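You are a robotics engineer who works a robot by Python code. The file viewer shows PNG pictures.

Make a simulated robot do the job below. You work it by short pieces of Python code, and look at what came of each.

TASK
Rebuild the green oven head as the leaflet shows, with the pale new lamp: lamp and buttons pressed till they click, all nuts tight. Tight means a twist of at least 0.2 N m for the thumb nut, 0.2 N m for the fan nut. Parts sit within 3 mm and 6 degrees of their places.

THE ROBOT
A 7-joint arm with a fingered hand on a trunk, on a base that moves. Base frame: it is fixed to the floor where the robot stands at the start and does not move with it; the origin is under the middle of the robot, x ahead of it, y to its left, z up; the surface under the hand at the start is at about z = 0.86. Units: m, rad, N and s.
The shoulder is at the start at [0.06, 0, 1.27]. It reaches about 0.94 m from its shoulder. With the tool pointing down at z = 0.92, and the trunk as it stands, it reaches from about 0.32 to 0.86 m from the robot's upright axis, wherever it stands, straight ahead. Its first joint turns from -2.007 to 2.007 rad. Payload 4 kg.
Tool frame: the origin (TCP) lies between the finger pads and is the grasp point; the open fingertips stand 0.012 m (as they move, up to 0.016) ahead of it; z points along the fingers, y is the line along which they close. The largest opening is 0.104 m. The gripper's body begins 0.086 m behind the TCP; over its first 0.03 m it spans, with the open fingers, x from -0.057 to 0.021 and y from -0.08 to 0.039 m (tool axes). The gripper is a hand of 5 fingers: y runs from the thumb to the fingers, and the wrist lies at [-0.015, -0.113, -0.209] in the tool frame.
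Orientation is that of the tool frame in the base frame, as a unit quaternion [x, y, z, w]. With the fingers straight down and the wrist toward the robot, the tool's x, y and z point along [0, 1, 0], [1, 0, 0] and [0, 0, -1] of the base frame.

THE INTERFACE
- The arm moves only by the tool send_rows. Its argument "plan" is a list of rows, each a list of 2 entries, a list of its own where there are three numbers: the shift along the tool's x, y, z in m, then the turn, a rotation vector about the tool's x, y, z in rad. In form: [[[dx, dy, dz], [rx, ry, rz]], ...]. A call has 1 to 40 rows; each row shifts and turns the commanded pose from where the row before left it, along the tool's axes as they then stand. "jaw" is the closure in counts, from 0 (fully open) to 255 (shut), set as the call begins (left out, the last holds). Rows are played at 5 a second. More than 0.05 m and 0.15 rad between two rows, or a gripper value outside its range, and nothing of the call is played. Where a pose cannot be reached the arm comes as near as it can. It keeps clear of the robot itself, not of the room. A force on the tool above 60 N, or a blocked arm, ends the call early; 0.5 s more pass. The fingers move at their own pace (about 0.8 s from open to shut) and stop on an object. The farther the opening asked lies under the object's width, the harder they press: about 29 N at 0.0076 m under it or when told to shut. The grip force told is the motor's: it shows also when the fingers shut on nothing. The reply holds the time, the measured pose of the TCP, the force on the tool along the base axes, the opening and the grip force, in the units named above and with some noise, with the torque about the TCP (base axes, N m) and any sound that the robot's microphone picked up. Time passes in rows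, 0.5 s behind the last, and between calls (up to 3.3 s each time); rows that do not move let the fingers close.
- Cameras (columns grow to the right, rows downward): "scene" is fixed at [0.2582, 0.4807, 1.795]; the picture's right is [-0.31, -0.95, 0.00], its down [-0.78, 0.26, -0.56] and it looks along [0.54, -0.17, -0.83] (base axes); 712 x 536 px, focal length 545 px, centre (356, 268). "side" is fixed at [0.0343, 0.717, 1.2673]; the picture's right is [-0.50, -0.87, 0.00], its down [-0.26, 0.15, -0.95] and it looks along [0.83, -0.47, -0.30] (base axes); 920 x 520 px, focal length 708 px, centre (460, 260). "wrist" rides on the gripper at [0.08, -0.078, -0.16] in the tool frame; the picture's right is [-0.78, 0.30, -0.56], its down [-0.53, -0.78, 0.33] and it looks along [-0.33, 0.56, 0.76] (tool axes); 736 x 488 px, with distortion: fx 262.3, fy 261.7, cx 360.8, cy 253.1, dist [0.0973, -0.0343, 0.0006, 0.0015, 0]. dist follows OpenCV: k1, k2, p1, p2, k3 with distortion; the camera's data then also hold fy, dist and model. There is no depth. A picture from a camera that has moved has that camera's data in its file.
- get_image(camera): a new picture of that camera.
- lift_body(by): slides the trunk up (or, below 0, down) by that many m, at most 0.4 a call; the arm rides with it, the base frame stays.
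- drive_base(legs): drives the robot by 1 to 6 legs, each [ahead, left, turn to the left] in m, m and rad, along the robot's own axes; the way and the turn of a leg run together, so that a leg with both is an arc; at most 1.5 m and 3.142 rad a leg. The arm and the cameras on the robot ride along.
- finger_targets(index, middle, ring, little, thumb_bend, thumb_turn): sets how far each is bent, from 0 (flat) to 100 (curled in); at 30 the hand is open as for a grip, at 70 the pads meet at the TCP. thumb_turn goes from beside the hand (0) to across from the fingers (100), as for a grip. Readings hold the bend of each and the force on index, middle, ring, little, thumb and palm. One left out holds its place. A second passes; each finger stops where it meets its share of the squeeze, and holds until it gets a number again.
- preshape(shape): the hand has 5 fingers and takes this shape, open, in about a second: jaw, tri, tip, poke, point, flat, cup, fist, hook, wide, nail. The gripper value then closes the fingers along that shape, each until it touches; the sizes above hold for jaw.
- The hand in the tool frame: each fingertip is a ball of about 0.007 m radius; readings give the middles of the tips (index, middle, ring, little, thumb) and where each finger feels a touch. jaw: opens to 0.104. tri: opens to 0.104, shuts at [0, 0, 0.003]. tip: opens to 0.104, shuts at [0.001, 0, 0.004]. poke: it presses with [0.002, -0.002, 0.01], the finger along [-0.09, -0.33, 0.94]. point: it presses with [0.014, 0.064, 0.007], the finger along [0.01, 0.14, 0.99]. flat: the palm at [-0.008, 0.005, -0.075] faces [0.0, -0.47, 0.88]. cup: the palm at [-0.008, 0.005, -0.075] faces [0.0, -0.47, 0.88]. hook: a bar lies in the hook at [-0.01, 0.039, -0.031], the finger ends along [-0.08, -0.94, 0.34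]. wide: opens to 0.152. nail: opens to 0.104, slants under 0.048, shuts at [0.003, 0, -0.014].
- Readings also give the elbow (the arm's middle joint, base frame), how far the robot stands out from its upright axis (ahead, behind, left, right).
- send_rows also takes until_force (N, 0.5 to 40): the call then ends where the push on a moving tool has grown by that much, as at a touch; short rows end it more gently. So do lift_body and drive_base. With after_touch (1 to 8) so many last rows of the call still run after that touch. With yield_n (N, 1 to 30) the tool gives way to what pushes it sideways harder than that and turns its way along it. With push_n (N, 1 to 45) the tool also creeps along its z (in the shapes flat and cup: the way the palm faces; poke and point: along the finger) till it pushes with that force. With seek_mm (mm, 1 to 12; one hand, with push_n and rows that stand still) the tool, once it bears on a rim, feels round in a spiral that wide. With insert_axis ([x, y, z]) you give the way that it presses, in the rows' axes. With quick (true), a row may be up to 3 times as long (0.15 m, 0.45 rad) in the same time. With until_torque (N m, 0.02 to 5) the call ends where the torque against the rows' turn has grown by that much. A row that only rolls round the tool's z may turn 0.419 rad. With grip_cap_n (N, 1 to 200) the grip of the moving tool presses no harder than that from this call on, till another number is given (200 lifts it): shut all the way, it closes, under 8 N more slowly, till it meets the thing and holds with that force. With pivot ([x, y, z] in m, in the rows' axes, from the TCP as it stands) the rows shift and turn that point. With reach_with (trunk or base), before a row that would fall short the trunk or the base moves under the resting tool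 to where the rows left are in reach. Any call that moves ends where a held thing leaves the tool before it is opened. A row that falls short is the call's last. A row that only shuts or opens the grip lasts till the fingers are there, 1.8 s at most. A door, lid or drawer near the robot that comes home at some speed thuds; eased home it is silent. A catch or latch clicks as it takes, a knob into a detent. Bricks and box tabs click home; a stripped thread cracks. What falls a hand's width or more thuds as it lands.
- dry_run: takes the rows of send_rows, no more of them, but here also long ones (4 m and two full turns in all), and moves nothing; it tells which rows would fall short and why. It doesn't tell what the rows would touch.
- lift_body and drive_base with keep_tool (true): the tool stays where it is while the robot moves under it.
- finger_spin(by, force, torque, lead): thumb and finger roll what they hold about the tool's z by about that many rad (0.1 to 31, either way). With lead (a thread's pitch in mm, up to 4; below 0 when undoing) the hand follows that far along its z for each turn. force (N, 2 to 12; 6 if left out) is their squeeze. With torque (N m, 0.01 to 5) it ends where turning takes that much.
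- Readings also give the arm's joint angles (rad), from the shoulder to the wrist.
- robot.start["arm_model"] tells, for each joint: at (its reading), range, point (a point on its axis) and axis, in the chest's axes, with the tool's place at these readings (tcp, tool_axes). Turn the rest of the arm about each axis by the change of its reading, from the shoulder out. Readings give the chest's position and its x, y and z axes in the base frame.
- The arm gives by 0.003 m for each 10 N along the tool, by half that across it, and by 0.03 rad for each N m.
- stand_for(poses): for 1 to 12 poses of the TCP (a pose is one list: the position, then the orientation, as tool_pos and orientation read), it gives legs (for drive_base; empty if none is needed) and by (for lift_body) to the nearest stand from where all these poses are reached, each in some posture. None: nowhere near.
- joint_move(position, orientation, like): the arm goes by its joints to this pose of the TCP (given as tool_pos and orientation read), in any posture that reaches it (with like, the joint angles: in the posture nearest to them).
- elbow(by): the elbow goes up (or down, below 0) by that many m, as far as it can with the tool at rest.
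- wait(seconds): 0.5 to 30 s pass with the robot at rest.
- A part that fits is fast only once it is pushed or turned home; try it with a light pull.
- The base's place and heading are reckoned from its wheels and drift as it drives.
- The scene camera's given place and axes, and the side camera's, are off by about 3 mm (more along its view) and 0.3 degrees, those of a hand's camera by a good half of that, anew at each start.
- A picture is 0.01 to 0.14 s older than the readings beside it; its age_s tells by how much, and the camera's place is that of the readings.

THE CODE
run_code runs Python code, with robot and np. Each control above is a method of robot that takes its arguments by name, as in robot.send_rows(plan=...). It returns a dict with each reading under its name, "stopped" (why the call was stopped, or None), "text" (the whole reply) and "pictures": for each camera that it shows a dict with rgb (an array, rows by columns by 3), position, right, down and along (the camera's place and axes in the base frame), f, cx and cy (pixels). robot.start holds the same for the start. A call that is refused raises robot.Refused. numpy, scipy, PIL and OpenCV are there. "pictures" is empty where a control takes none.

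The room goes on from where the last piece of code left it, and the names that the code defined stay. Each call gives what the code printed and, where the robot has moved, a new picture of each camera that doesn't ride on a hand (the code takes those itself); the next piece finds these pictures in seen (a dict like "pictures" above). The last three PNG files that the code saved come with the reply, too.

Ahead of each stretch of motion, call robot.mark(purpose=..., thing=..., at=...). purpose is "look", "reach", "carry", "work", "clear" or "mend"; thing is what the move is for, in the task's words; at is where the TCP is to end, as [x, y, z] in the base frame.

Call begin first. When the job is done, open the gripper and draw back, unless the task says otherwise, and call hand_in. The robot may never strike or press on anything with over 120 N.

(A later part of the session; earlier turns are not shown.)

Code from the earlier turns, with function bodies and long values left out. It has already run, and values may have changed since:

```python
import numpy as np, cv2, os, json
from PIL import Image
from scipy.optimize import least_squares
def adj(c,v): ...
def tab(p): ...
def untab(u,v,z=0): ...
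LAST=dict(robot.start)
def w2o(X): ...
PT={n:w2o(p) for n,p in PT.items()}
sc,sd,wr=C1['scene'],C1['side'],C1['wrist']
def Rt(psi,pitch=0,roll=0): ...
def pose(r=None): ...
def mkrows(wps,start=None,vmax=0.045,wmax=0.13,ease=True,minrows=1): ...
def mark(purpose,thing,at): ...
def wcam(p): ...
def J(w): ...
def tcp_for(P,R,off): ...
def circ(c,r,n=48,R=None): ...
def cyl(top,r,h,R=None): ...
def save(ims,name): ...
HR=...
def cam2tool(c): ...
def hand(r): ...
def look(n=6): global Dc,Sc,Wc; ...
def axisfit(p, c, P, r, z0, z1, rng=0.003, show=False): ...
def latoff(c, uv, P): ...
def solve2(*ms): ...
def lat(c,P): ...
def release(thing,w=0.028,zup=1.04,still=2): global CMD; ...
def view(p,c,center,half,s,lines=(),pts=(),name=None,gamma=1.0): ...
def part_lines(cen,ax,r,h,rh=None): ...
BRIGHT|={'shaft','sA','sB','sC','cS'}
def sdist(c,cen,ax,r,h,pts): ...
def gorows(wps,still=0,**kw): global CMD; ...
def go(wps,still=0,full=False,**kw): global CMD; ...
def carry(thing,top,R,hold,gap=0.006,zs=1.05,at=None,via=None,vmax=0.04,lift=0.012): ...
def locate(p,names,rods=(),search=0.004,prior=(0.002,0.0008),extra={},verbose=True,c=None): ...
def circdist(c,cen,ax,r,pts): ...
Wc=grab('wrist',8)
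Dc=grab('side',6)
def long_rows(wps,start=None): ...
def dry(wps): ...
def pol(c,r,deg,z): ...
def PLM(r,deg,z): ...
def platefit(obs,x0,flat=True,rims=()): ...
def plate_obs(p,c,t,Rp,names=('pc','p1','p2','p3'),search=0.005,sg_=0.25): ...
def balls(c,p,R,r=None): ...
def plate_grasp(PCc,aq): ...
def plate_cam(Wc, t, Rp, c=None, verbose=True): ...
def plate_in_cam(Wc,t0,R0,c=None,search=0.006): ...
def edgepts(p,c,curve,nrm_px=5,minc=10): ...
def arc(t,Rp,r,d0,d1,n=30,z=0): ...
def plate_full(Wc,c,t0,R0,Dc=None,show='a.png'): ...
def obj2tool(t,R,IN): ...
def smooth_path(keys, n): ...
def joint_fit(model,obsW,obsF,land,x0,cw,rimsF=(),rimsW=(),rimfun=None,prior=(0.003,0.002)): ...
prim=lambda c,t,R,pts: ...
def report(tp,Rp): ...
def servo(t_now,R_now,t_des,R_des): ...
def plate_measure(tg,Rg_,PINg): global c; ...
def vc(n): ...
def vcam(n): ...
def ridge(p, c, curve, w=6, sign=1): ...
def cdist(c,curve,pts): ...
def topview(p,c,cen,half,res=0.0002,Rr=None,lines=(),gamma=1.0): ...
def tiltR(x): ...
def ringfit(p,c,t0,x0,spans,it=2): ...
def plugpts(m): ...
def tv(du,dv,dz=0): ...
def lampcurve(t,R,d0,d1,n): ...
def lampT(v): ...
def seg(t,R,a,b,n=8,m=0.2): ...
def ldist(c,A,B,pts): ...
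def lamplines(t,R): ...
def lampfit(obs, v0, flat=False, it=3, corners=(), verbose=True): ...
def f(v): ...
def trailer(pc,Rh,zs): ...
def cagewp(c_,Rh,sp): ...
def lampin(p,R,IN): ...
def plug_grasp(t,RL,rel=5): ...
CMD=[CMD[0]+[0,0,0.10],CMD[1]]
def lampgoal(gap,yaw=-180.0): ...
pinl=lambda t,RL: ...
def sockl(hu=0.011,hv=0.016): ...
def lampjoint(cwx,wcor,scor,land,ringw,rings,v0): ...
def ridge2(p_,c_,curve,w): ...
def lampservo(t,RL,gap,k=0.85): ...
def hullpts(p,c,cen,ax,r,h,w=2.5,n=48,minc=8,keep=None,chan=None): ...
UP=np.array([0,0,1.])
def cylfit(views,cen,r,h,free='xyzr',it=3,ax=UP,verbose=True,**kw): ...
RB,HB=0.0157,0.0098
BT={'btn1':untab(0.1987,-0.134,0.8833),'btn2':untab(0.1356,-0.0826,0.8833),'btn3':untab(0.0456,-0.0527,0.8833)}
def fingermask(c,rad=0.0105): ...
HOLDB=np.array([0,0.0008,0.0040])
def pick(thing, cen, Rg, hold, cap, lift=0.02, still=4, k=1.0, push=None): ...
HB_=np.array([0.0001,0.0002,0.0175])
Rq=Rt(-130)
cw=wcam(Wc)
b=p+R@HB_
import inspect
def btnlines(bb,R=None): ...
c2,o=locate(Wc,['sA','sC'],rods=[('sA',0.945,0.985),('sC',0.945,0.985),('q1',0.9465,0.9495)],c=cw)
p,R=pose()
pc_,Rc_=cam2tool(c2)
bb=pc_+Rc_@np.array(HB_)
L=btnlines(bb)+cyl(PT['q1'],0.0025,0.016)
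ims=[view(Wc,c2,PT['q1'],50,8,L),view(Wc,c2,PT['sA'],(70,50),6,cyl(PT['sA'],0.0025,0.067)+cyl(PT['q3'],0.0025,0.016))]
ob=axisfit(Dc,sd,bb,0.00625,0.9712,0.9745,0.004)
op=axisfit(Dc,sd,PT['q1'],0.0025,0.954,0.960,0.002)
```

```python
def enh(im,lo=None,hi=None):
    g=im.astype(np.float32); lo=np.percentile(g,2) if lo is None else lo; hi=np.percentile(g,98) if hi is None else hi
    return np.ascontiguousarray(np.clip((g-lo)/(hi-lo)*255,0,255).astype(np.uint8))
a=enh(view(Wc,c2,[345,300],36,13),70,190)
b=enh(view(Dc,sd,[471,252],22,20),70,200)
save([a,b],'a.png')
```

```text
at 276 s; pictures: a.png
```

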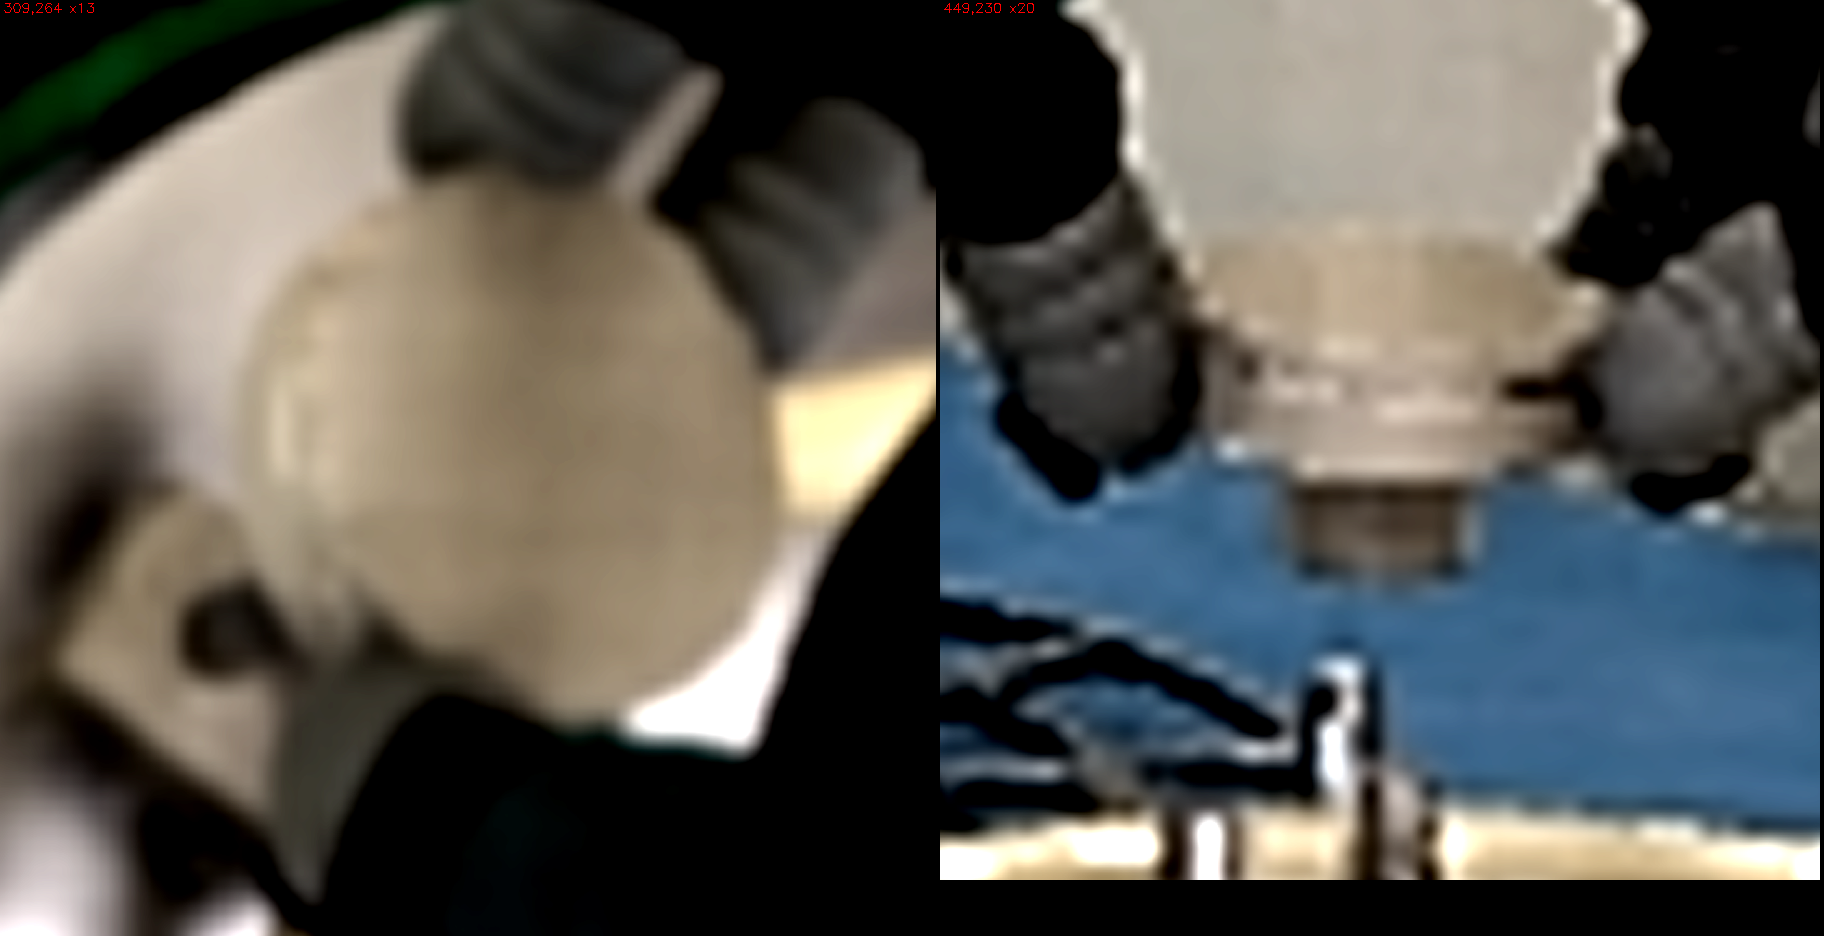

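```python
P=np.array([(408,185),(350,215),(290,265),(255,330),(235,400),(238,480),(250,530),(700,245),(745,320),(775,400),(782,490),(765,580),(715,660),(640,700)])/13+[309,264]
print(sd['t'],np.linalg.norm(sd['t']-bb))
def f(x): return sdist(c2,x[:3],UP,x[3],HB,P)
for z in [0.9865,0.9887]:
    s=least_squares(lambda y:f([y[0],y[1],z,y[2]]),[bb[0],bb[1],RB],x_scale=1e-3); cen=np.array([s.x[0],s.x[1],z]); print(tab(cen),s.x[2],np.round(s.fun,1))
    lw=lat(c2,PT['q1']); print('wrist lateral',(cen-PT['q1'])@lw,tab(lw+untab(0,0,0)))
uvp=np.array([1342-940,700])/20+[449,230]; uvb=np.array([1380-940,540])/20+[449,230]
print(latoff(sd,uvp,PT['q1']),latoff(sd,uvb,PT['q1']), latoff(sd,np.array([1380-940,585])/20+[449,230],PT['q1']+0.00625*np.array([-0.86,0.5,0])),latoff(sd,np.array([1342-940,645])/20+[449,230],PT['q1']))
```

```text
[0.0369 0.7159 1.2676] 1.004370628321525
[ 0.4228 -0.2183  0.9865] 0.01563822973301058 [ 0.3  0.3  0.1 -0.2 -0.  -0.2 -0.3 -0.1 -0.4 -0.2 -0.1  0.2  0.4  0. ]
wrist lateral -0.004883865431759121 [-0.0547  0.9985  0.    ]
[ 0.4244 -0.2182  0.9887] 0.015401917093457375 [ 0.3  0.4  0.2 -0.2 -0.1 -0.3 -0.3 -0.1 -0.4 -0.2 -0.2  0.1  0.4  0.1]
wrist lateral -0.004818426781116595 [-0.0547  0.9985  0.    ]
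(np.float64(-0.0003211835901535418), np.float64(0.9592799549010957)) (np.float64(0.0022898553461887052), np.float64(0.9712000969409516)) (np.float64(0.0022829809211807814), np.float64(0.9698070158186874)) (np.float64(-0.00034845126592721666), np.float64(0.9633802317245403))
at 276 s; pictures: none, as the robot has not moved
```

```python
for c in (cw,c2):
    s=least_squares(lambda y:sdist(c,np.array([y[0],y[1],y[2]]),UP,RB,HB,P),[bb[0],bb[1],0.9865],x_scale=1e-3); cen=s.x; print(tab(cen))
    lw=lat(c,PT['q1']); print('button lateral',(cen-PT['q1'])@lw,'pin',latoff(c,np.array([228,632])/13+[309,264],PT['q1']))
    pc_,Rc_=cam2tool(c); print('in tool',Rc_.T@(cen-pc_))
ims=[]
for c in (cw,c2):
    L=[]
    for n in ['sA','sC']: L+=cyl(PT[n],0.0025,0.067)
    L+=cyl(PT['q3'],0.0025,0.016)+cyl(PT['q1'],0.0025,0.016)
    ims.append(view(Wc,c,[400,425],(130,62),7,L))
Image.fromarray(np.vstack(ims)).save('a.png'); print(np.array(LAST['fingertips'])*1e3)
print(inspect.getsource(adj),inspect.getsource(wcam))
```

```text
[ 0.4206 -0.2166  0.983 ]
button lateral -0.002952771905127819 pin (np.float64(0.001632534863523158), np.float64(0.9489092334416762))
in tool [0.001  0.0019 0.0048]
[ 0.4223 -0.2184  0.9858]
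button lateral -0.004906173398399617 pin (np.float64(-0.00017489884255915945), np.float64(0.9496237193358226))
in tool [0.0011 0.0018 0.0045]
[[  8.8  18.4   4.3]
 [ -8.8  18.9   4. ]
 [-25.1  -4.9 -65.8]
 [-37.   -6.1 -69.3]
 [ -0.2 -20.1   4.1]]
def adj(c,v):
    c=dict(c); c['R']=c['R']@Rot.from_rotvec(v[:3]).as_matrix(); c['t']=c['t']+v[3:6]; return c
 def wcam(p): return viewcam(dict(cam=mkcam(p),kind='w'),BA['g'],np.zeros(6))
at 276 s; pictures: a.png
```

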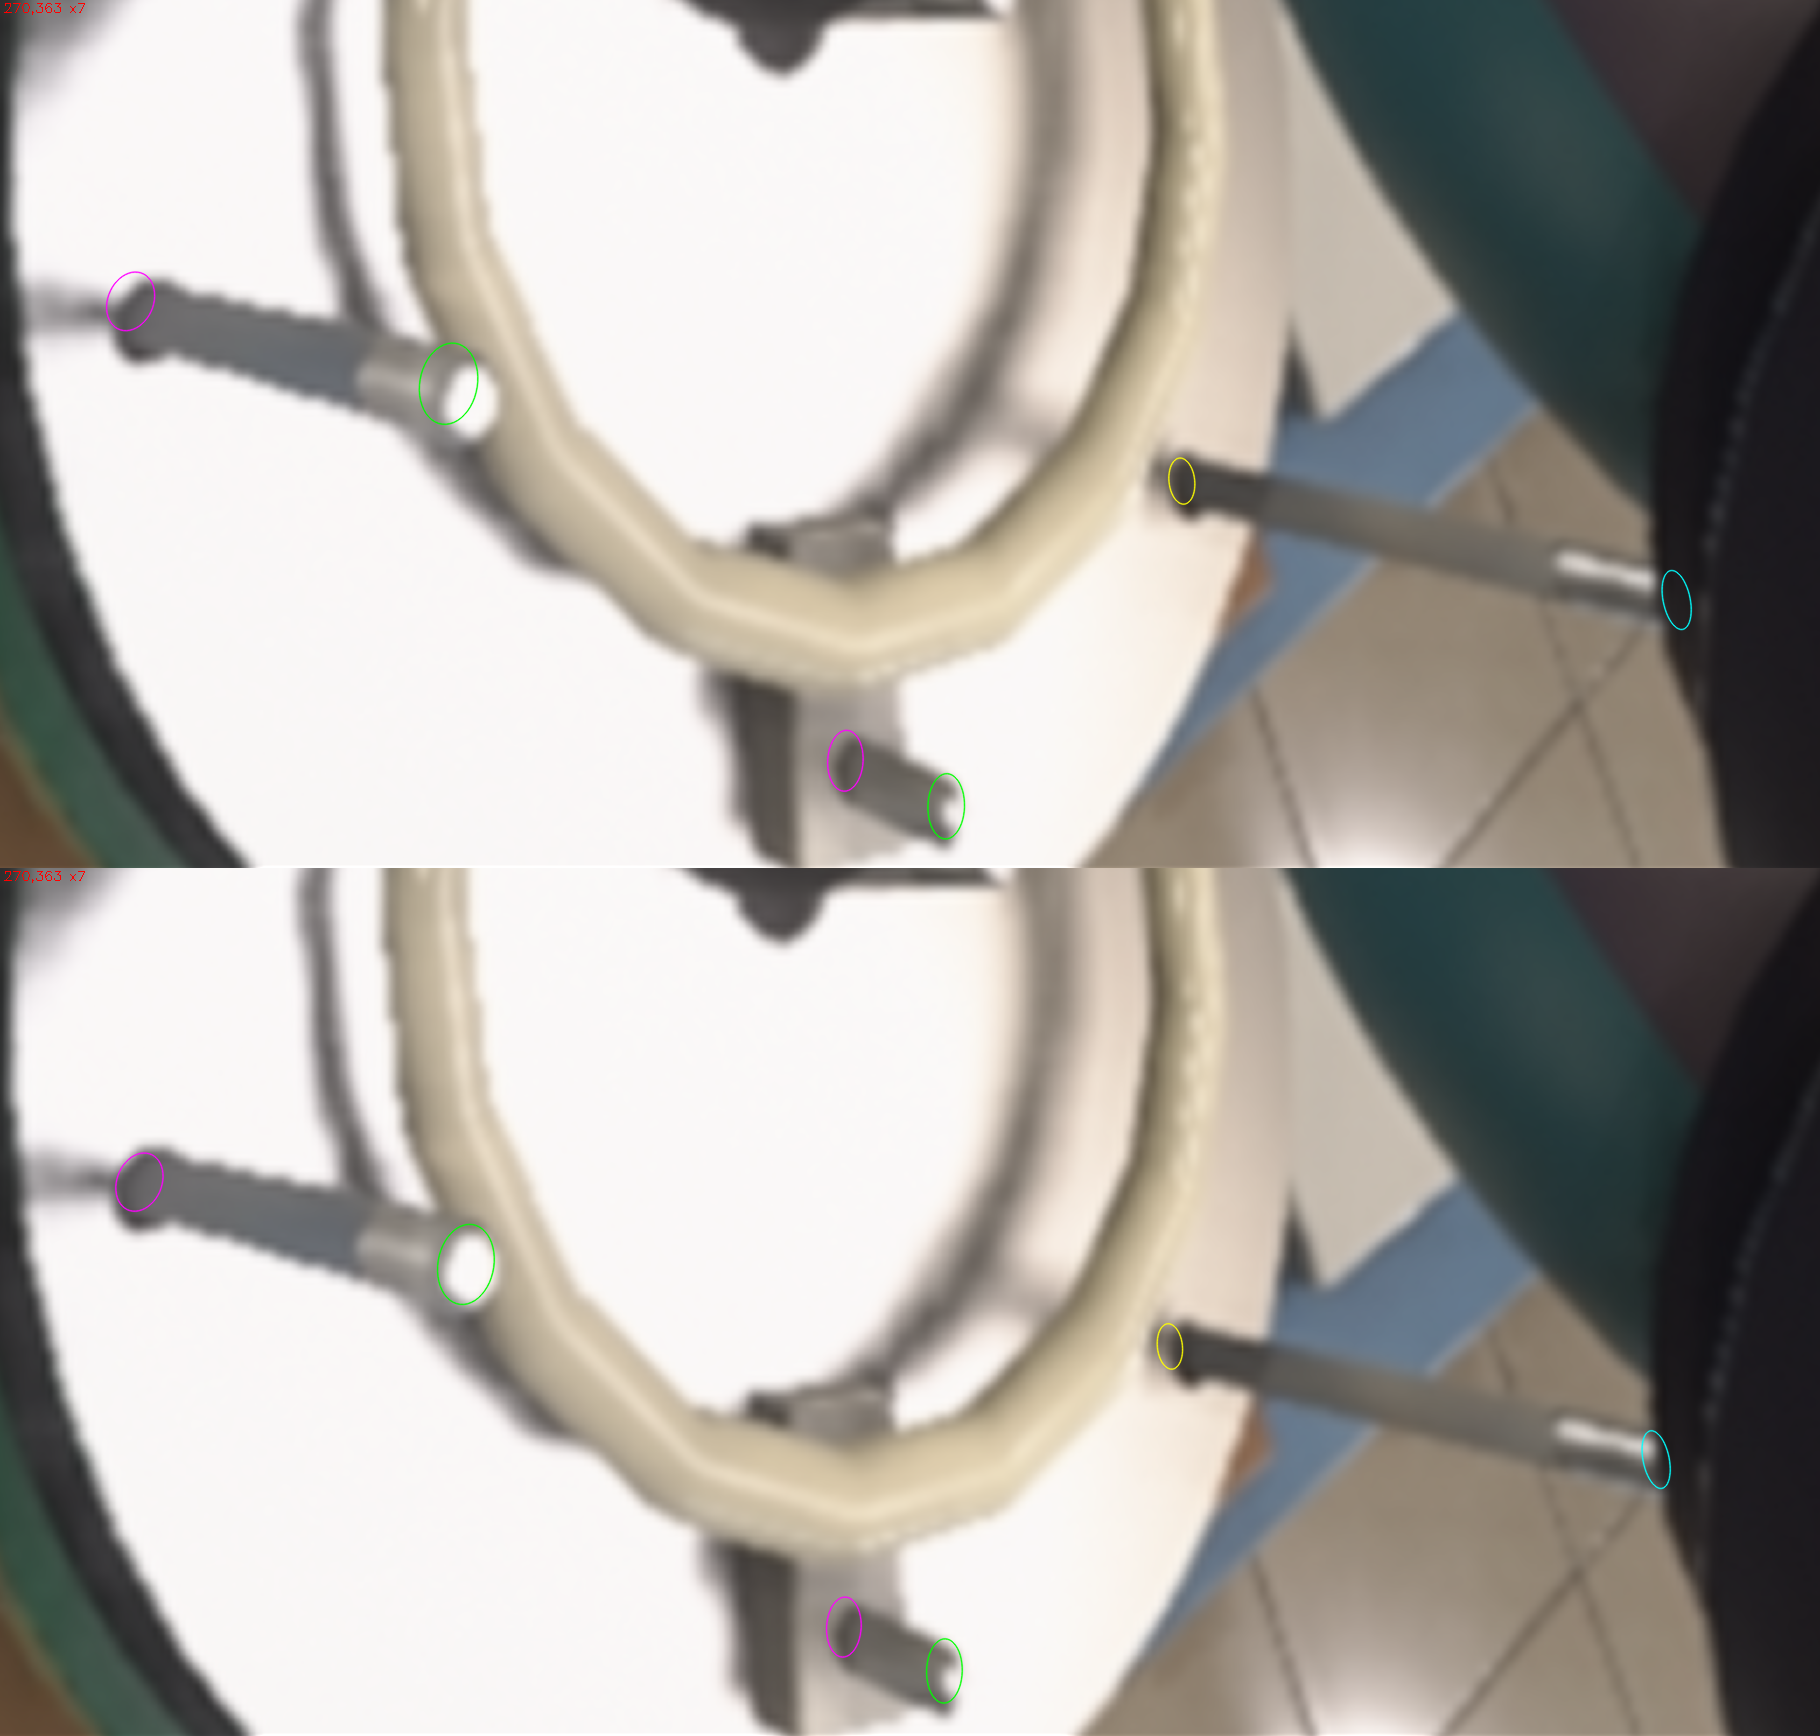

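```python
ls=lat(sd,PT['q1']); lw=lat(cw,PT['q1'])
d=solve2((0.0026,ls),(-0.00465,lw)); print(tab(d+untab(0,0,0)))
tgt=CMD[0]-0.88*d+[0,0,-0.003]
mark('carry','white button',PT['q1']+[0,0,0.004])
r=gorows([(CMD[0]-0.55*d+[0,0,-0.001],None),(tgt,None)],still=1)
look(); cw=wcam(Wc)
a=enh(view(Wc,cw,[345,300],36,13),70,190)
b=enh(view(Dc,sd,[471,252],22,20),70,200)
save([a,b],'a.png')
```

```text
[ 0.0003 -0.0046  0.    ]
t=277.1 tab [ 0.4215 -0.21    0.9852] F [0.1, -0.2, -0.3] T [0.0, 0.02, -0.01] w 0.0247 10.6 stop: None
   err mm [-0.9 -1.3  1.5] rot [-0.006 -0.001 -0.005] q [0.768, 0.866, 0.553, 2.018, -1.857, 0.848, 2.416] []
at 277 s; pictures: scene, side, a.png
```

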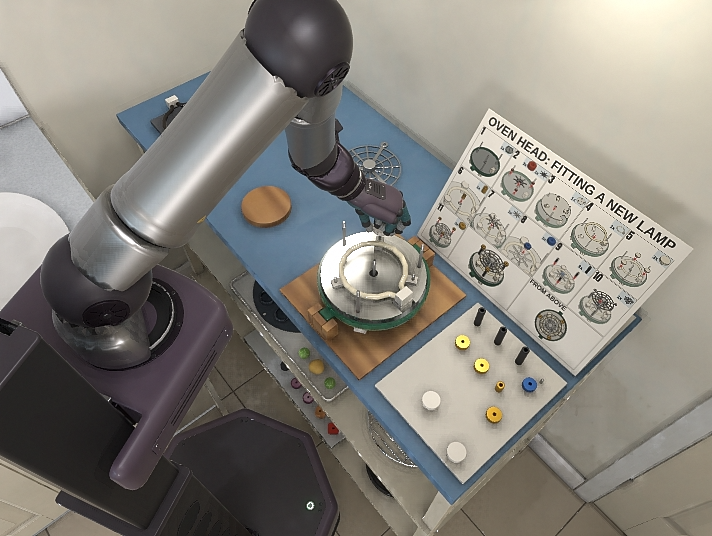

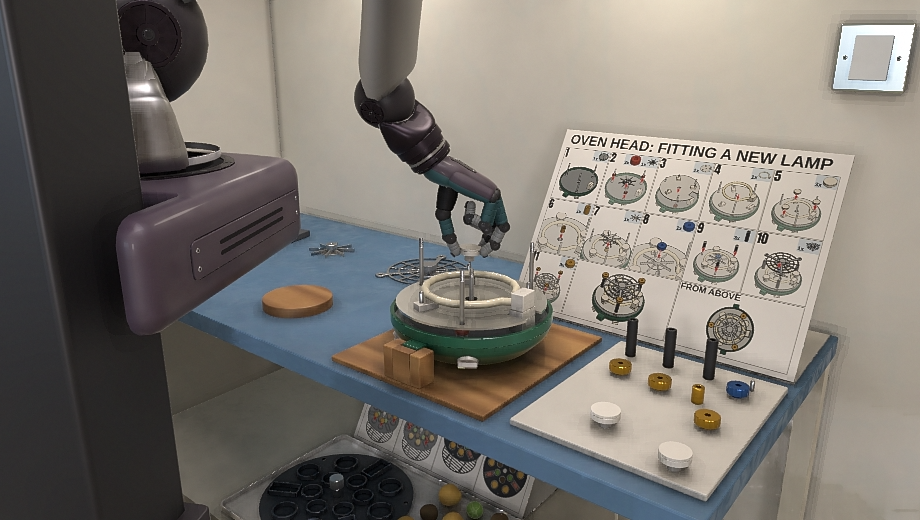

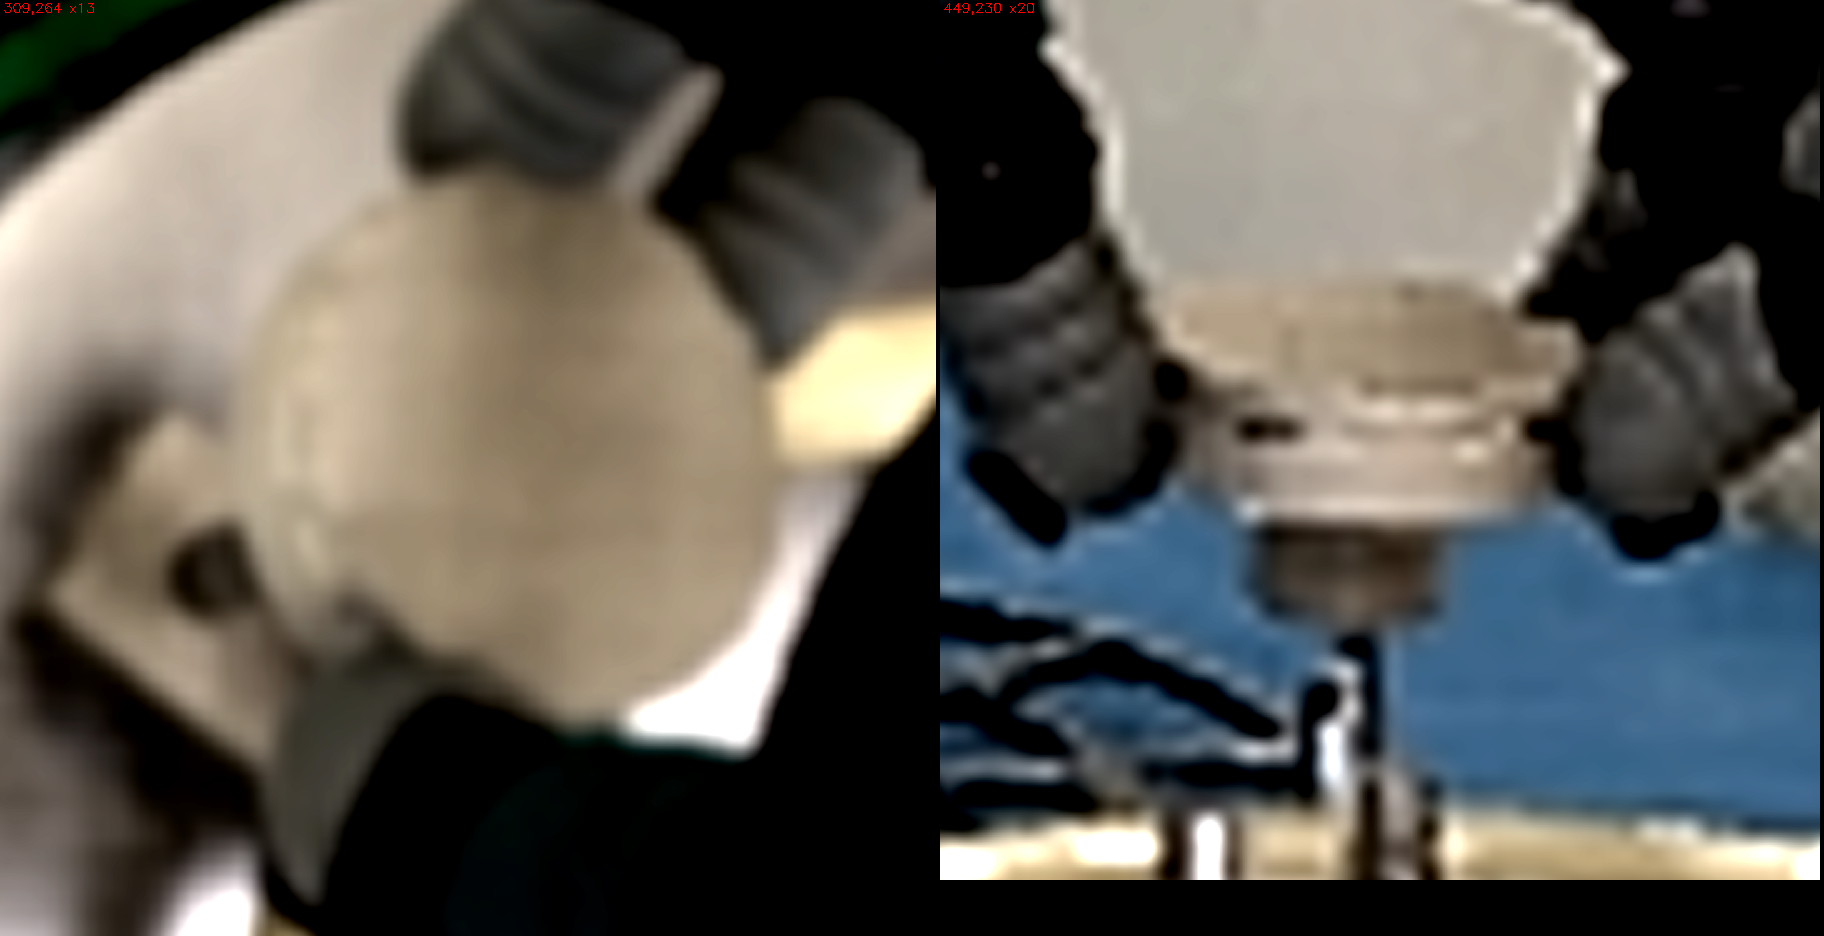

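```python
c=cw
s=least_squares(lambda y:sdist(c,np.array([y[0],y[1],y[2]]),UP,RB,HB,P),[bb[0],bb[1],0.9865],x_scale=1e-3); cen=s.x; print(tab(cen))
lw=lat(c,PT['q1']); print('button lateral',(cen-PT['q1'])@lw,'pin',latoff(c,np.array([216,571])/13+[309,264],PT['q1']))
p,R=pose(); print(np.degrees(np.arccos(-R[2,2])), R[:,2])
```

```text
[ 0.4189 -0.2126  0.9811]
button lateral 0.001288048019057748 pin (np.float64(0.0018554714992638863), np.float64(0.9502757384855793))
0.3624688112263305 [ 0.001  -0.0062 -1.    ]
at 277 s; pictures: none, as the robot has not moved
```

```python
d=solve2((0.0003,ls),(-0.00055,lw))
p0=CMD[0]-0.8*d
mark('work','white button',p0+[0,0,-0.021])
wp=[(p0+[0,0,-0.001],None)]+[(p0+[0,0,-0.001-0.0012*i],None) for i in range(1,6)]+[(p0+[0,0,-0.007-0.002*i],None) for i in range(1,5)]+[(p0+[0,0,-0.015-0.0012*i],None) for i in range(1,9)]
r=gorows(wp,until_force=6); hand(r); print(r['text'])
look(); cw=wcam(Wc)
a=enh(view(Wc,cw,[345,300],60,8),50,220)
b=enh(view(Dc,sd,[471,270],35,13),50,220)
save([a,b],'a.png')
```

```text
t=281.3 tab [ 0.4214 -0.2097  0.9634] F [2.0, -2.1, 1.8] T [-0.08, -0.02, -0.05] w 0.0237 9.9 stop: stopped in row 18: the force on the tool changed by as much as was asked; the commanded pose now lies on the row's line, as far along as the tool got
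   err mm [-0.9 -1.4  4.3] rot [-0.008 -0.001 -0.005] q [0.747, 0.925, 0.529, 2.002, -1.916, 0.859, 2.473] [('heard', 'snap')]
   tips [[8.9, 18.6, 3.2], [-8.3, 17.7, 3.3], [-0.2, -20.1, 4.1]] ff [6.0, 6.4, 0.0, 0.1, 8.7, 0.0] touch [[0.0064, 0.0158, 0.0033], [-0.0057, 0.015, 0.0031], None, None, [0.0003, -0.0147, 0.0019]] [('heard', 'snap')]
time: 281.3
tool_pos: [0.8609, 0.235, 0.9634]
orientation: [0.987, -0.159, 0.001, 0.004]
ft_force: [2.0, -2.1, 1.8]
wrist_torque: [-0.08, -0.02, -0.05]
grip_width: 0.0237
finger_force: 9.9
shape: tri
bend: [61.0, 62.0, 100.0, 100.0, 61.0, 100.0]
finger forces: [6.0, 6.4, 0.0, 0.1, 8.7, 0.0]
fingertips: [[0.0089, 0.0186, 0.0032], [-0.0083, 0.0177, 0.0033], [-0.0251, -0.0049, -0.0658], [-0.037, -0.0061, -0.0693], [-0.0002, -0.0201, 0.0041]]
touch: [[0.0064, 0.0158, 0.0033], [-0.0057, 0.015, 0.0031], -, -, [0.0003, -0.0147, 0.0019]]
joint angles: [0.747, 0.925, 0.529, 2.002, -1.916, 0.859, 2.473]
elbow: [0.7182, 0.379, 1.4817]
joints allow a turn about the tool's z of: [2.967, -6.283]
trunk travel left (down, up): [-0.85, 0.14]
robot x, y, heading: [0.6341, 0.6925, -0.696]
stands out: [0.504, 0.276, 0.276, 0.276]
chest position: [0.6348, 0.6923, 1.2692]
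chest axes: [[0.7704, -0.6375, -0.0015], [0.6375, 0.7704, 0.0003], [0.001, -0.0012, 1.0]]
heard: snap
stopped in row 18: the force on the tool changed by as much as was asked; the commanded pose now lies on the row's line, as far along as the tool got
at 281 s; pictures: scene, side, a.png
```

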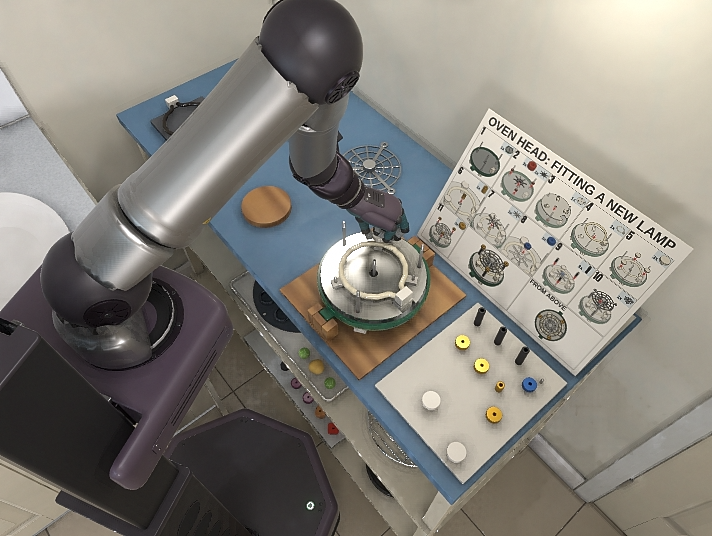

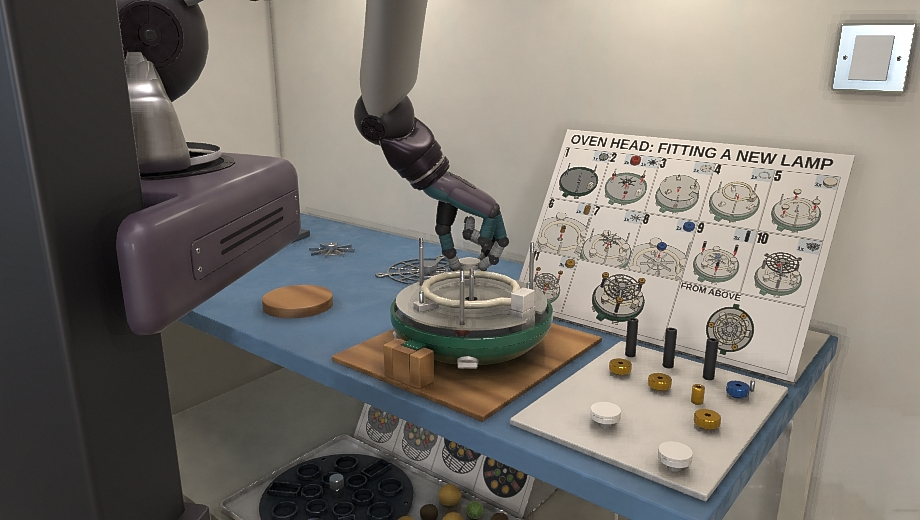

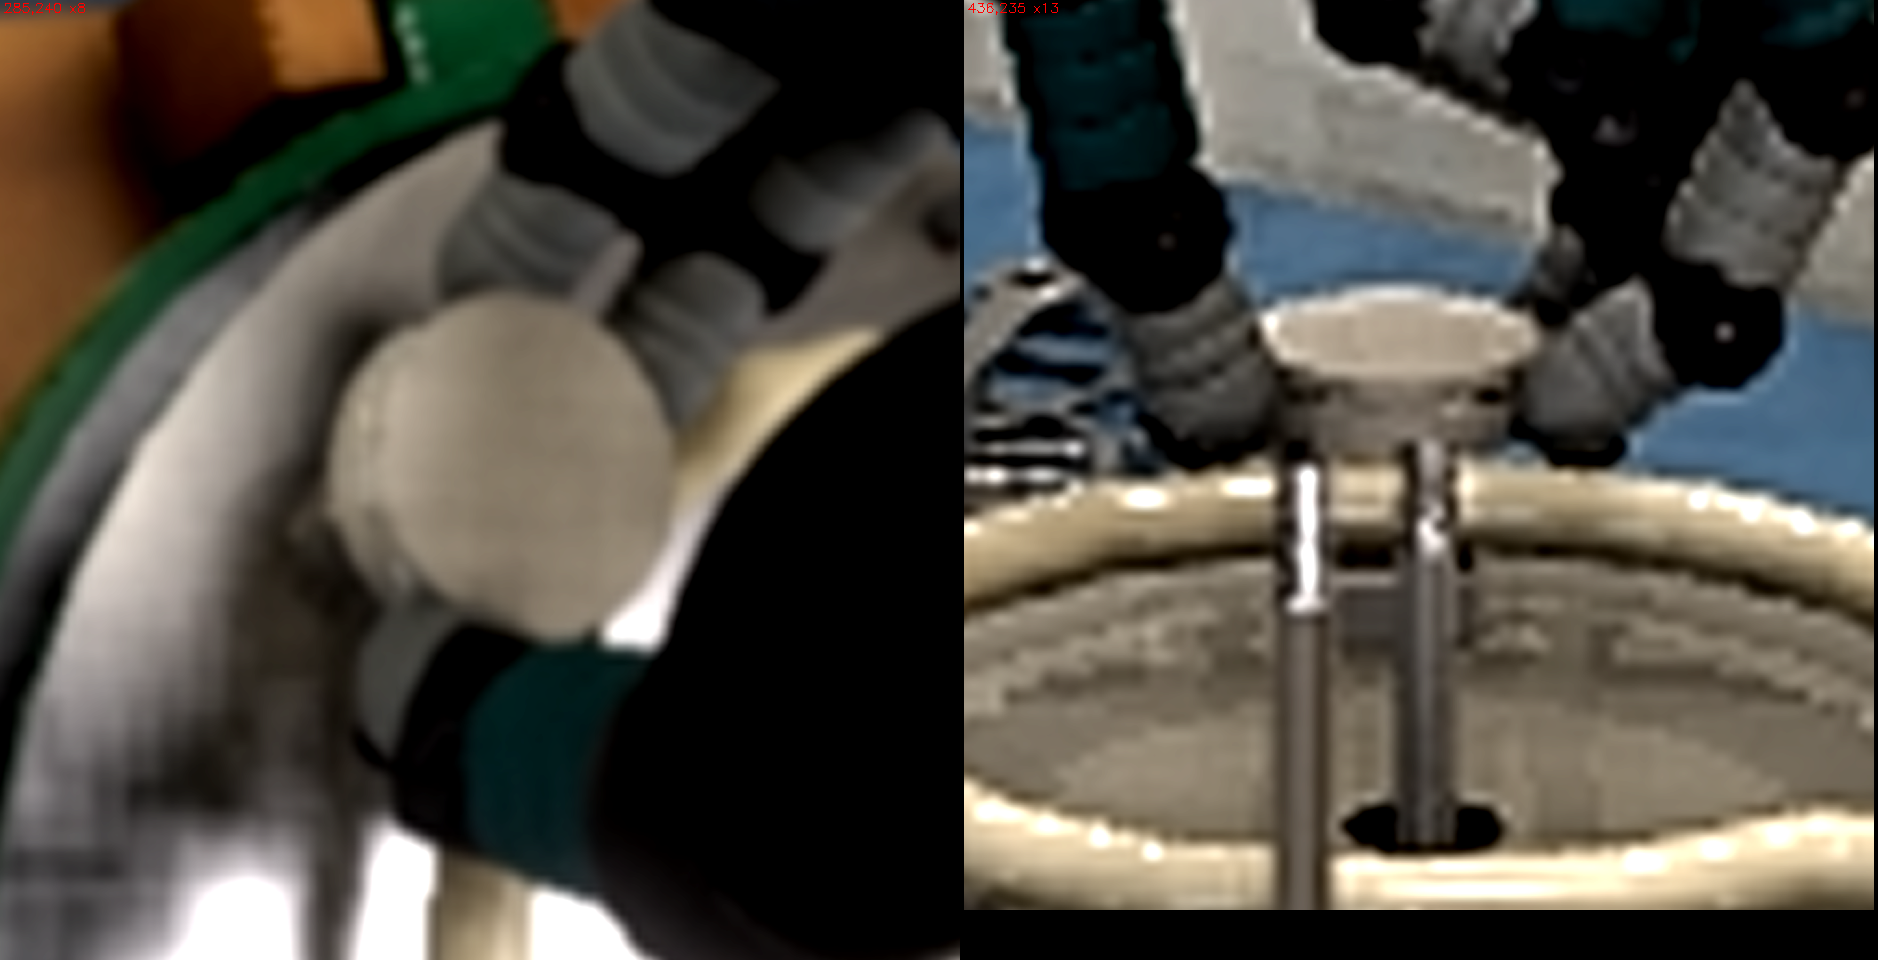

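```python
CMD=[np.r_[p0[:2],CMD[0][2]],Rq]
mark('work','white button',CMD[0]+[0,0,0.0016])
r=gorows([(CMD[0]+[0,0,0.0016],None)],still=2); hand(r)
```

```text
t=281.9 tab [ 0.4212 -0.2094  0.9637] F [1.3, -1.8, -0.3] T [-0.05, -0.02, -0.03] w 0.0236 10.0 stop: None
   err mm [-1.2 -1.2 -1.3] rot [-0.009 -0.003 -0.005] q [0.749, 0.922, 0.529, 2.005, -1.918, 0.857, 2.475] []
   tips [[8.9, 18.7, 3.9], [-8.3, 17.7, 3.3], [-0.2, -20.1, 4.1]] ff [6.3, 5.7, 0.0, 0.1, 8.5, 0.1] touch [[0.0074, 0.0166, 0.0036], [-0.0067, 0.0157, 0.0029], None, None, [0.0007, -0.0158, 0.0016]] []
at 282 s; pictures: scene, side
```

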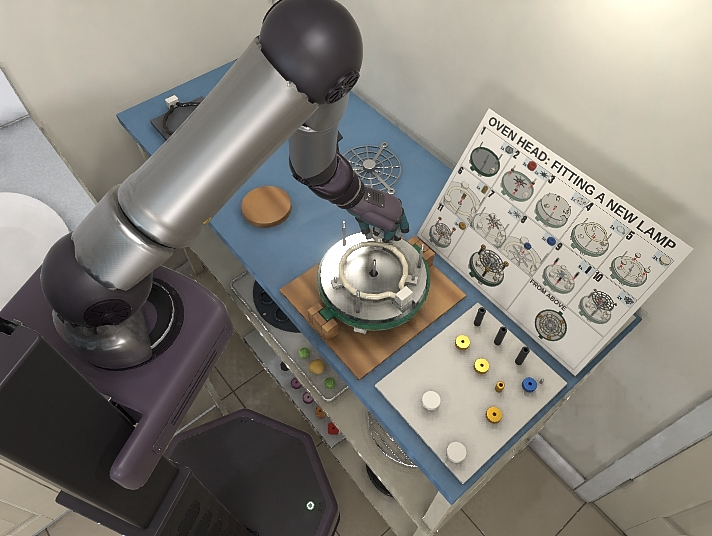

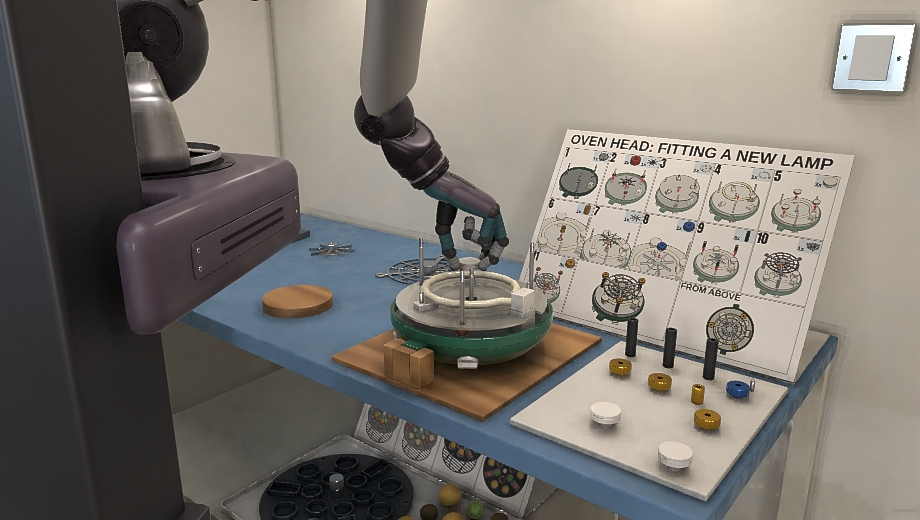

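```python
r=gorows([(CMD[0]+[0,0,0.0016],None)],still=2); hand(r)
look(); cw=wcam(Wc)
a=enh(view(Wc,cw,[345,300],60,8),50,220)
b=enh(view(Dc,sd,[471,270],35,13),50,220)
save([a,b],'a.png')
```

```text
t=282.7 tab [ 0.4204 -0.2097  0.9656] F [1.2, -2.0, -2.6] T [-0.09, 0.06, -0.01] w 0.0237 9.9 stop: None
   err mm [-1.8 -1.8 -1. ] rot [-0.006  0.001 -0.005] q [0.75, 0.918, 0.529, 2.005, -1.913, 0.855, 2.47] []
   tips [[8.9, 19.5, 4.6], [-8.3, 17.7, 3.3], [-0.2, -20.1, 4.1]] ff [5.6, 5.8, 0.0, 0.0, 8.5, 0.0] touch [[0.0067, 0.016, 0.0039], [-0.0058, 0.0146, 0.0034], None, None, [-0.0002, -0.0149, 0.0025]] []
at 283 s; pictures: scene, side, a.png
```

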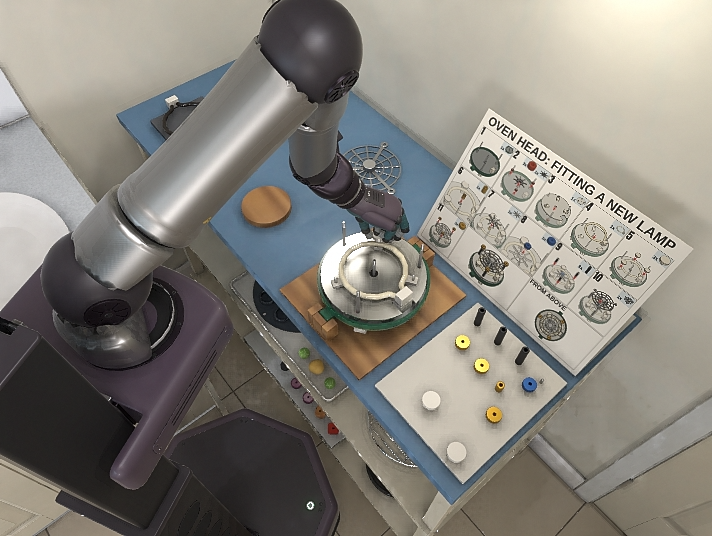

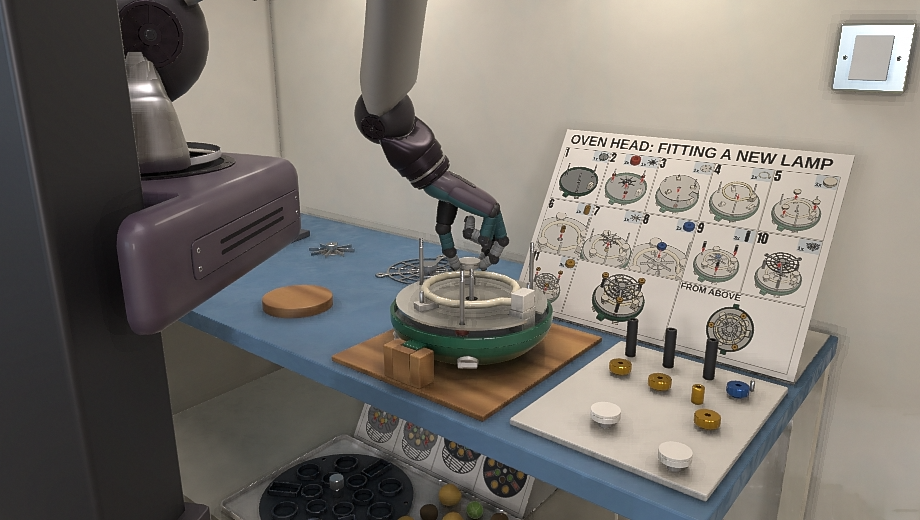

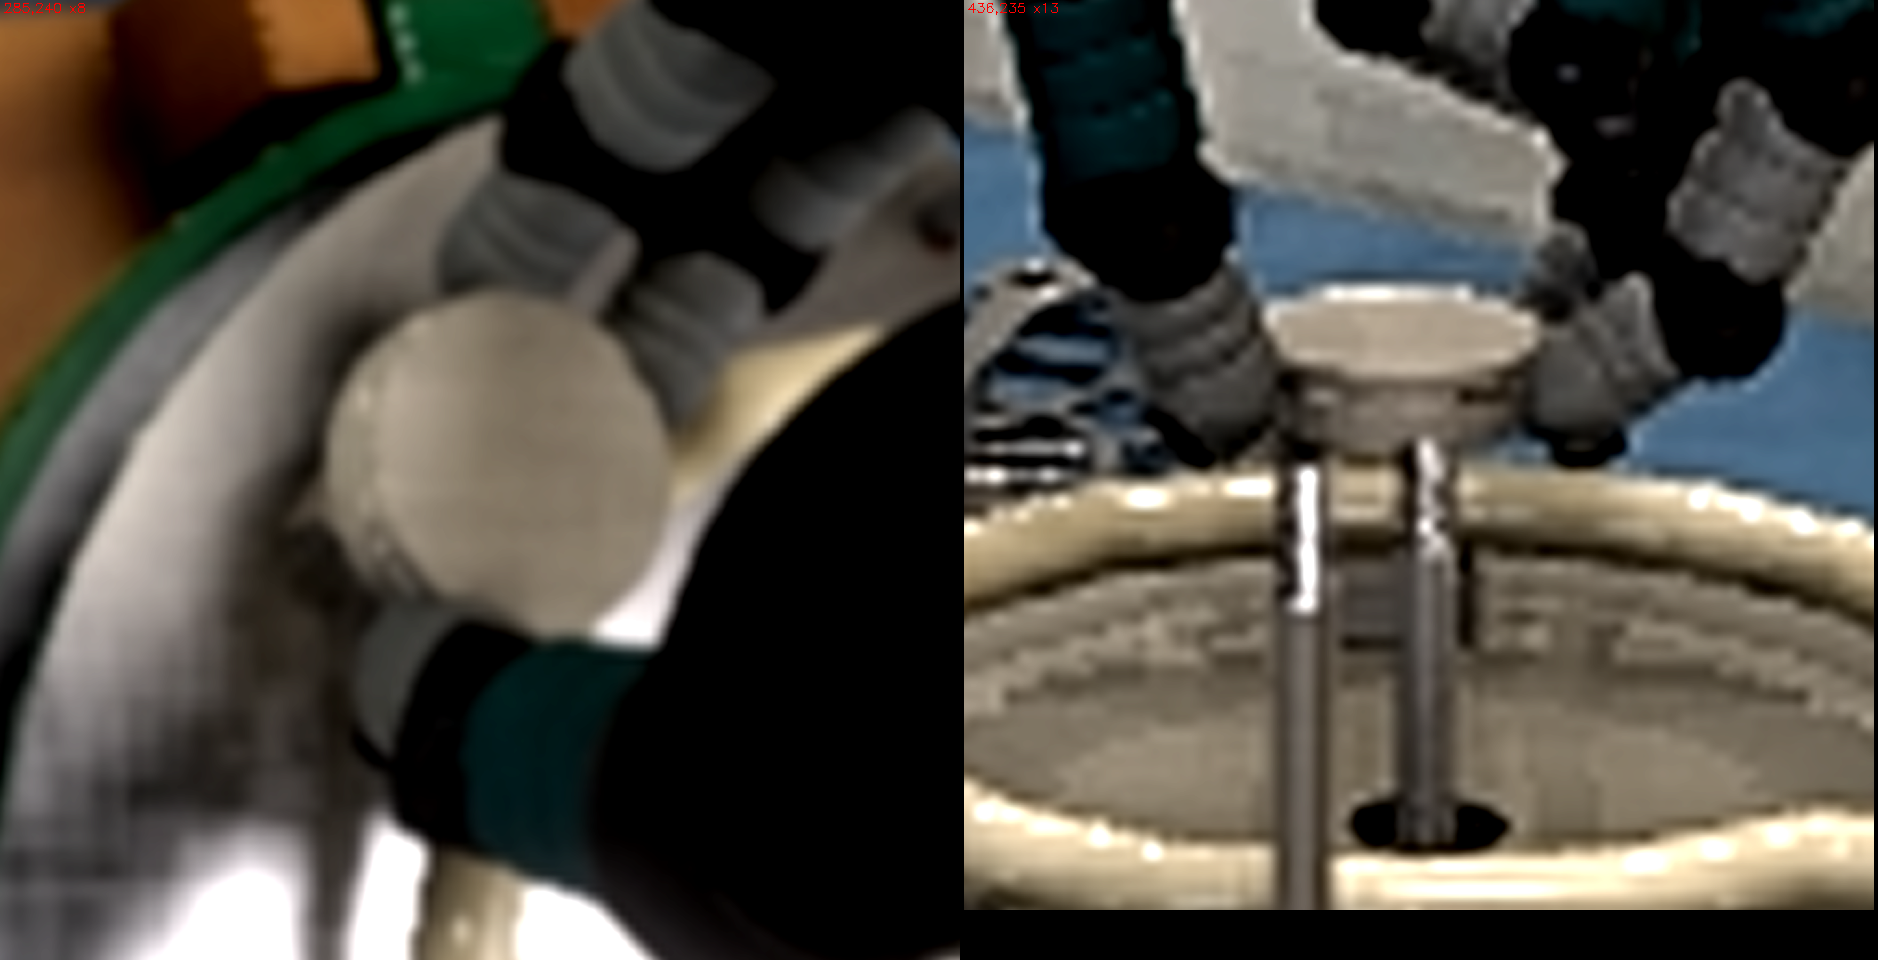

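```python
Rg=Rt(-165)
hov=tcp_for(BT['btn2'],Rg,HOLDB)+[0,0,0.024]
p0=CMD[0].copy()
top=p0*[1,1,0]+[0,0,1.035]
wp=[(top*0.85+hov*0.15,None),(top*0.25+hov*0.75,Rg),(hov+[0,0,0.03],Rg,0.035),(hov,Rg,0.015)]
wp[0][0][2]=1.055; wp[1][0][2]=1.04
rows,_=mkrows(wp,start=[top,CMD[1]]); rows0,_=mkrows([(top,None)])
print(robot.dry_run(plan=rows0+rows)['text'], len(rows))
print(tab(hov), J(0.044))
```

```text
every row is in reach
fingertips at the last pose, as now bent (base frame): [[0.538, 0.227, 0.907], [0.528, 0.242, 0.908], [0.537, 0.269, 0.977], [0.531, 0.279, 0.981], [0.564, 0.258, 0.908]] 13
[ 0.1364 -0.0824  0.9113] 148
at 283 s; pictures: scene, side
```

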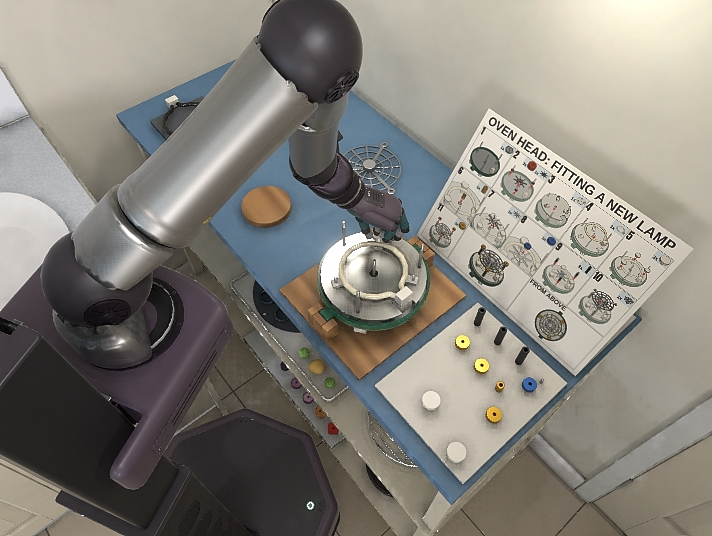

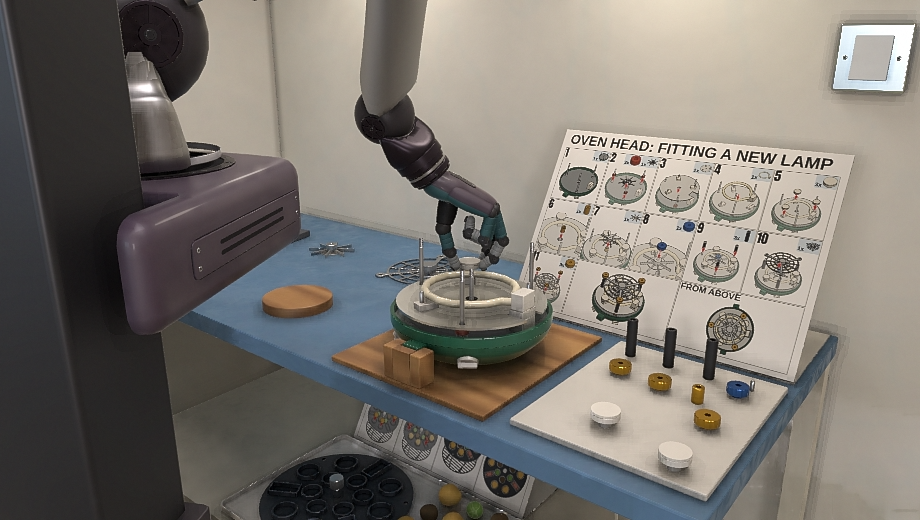

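```python
r=release('white button',w=0.044,zup=1.035)
mark('reach','white button',hov-[0,0,0.024])
r=go(wp,still=1); hand(r)
look(); cw=wcam(Wc)
pc_,Rc_=cam2tool(cw); print(tab(pc_))
x,D=cylfit([(Wc,cw,3.5)],BT['btn2'],RB,HB,free='xy')
L=part_lines(x[:3],UP,RB,HB)
save([view(Wc,cw,x[:3],60,7,L),view(Dc,sd,PT['q1'],40,10,btnlines(PT['q1']*[1,1,0]+[0,0,0.948]))],'a.png')
```

```text
t=285.2 tab [ 0.4221 -0.2103  1.0343] F [-0.2, 0.9, -0.5] T [-0.05, -0.01, 0.03] w 0.0434 0.0 stop: None
[]
t=288.3 tab [ 0.1354 -0.0812  0.9123] F [0.1, -0.4, 0.7] T [-0.02, 0.03, 0.0] w 0.0434 0.1 stop: None
   rows 13 err mm [-1.3  0.7  1. ] rot [-0.002  0.001 -0.002] q [1.279, 0.995, 0.262, 2.056, -2.204, 0.731, 2.786] []
   tips [[8.7, 28.9, 4.1], [-8.5, 28.4, 3.7], [-0.3, -30.4, 3.2]] ff [0.0, 0.1, 0.0, 0.0, 0.0, 0.0] touch None []
[ 0.1341 -0.0827  0.9123]
   cyl [ 0.1351 -0.0835  0.8833] r,h [15.7  9.8] rms 0.43 [44]
at 288 s; pictures: scene, side, a.png
```

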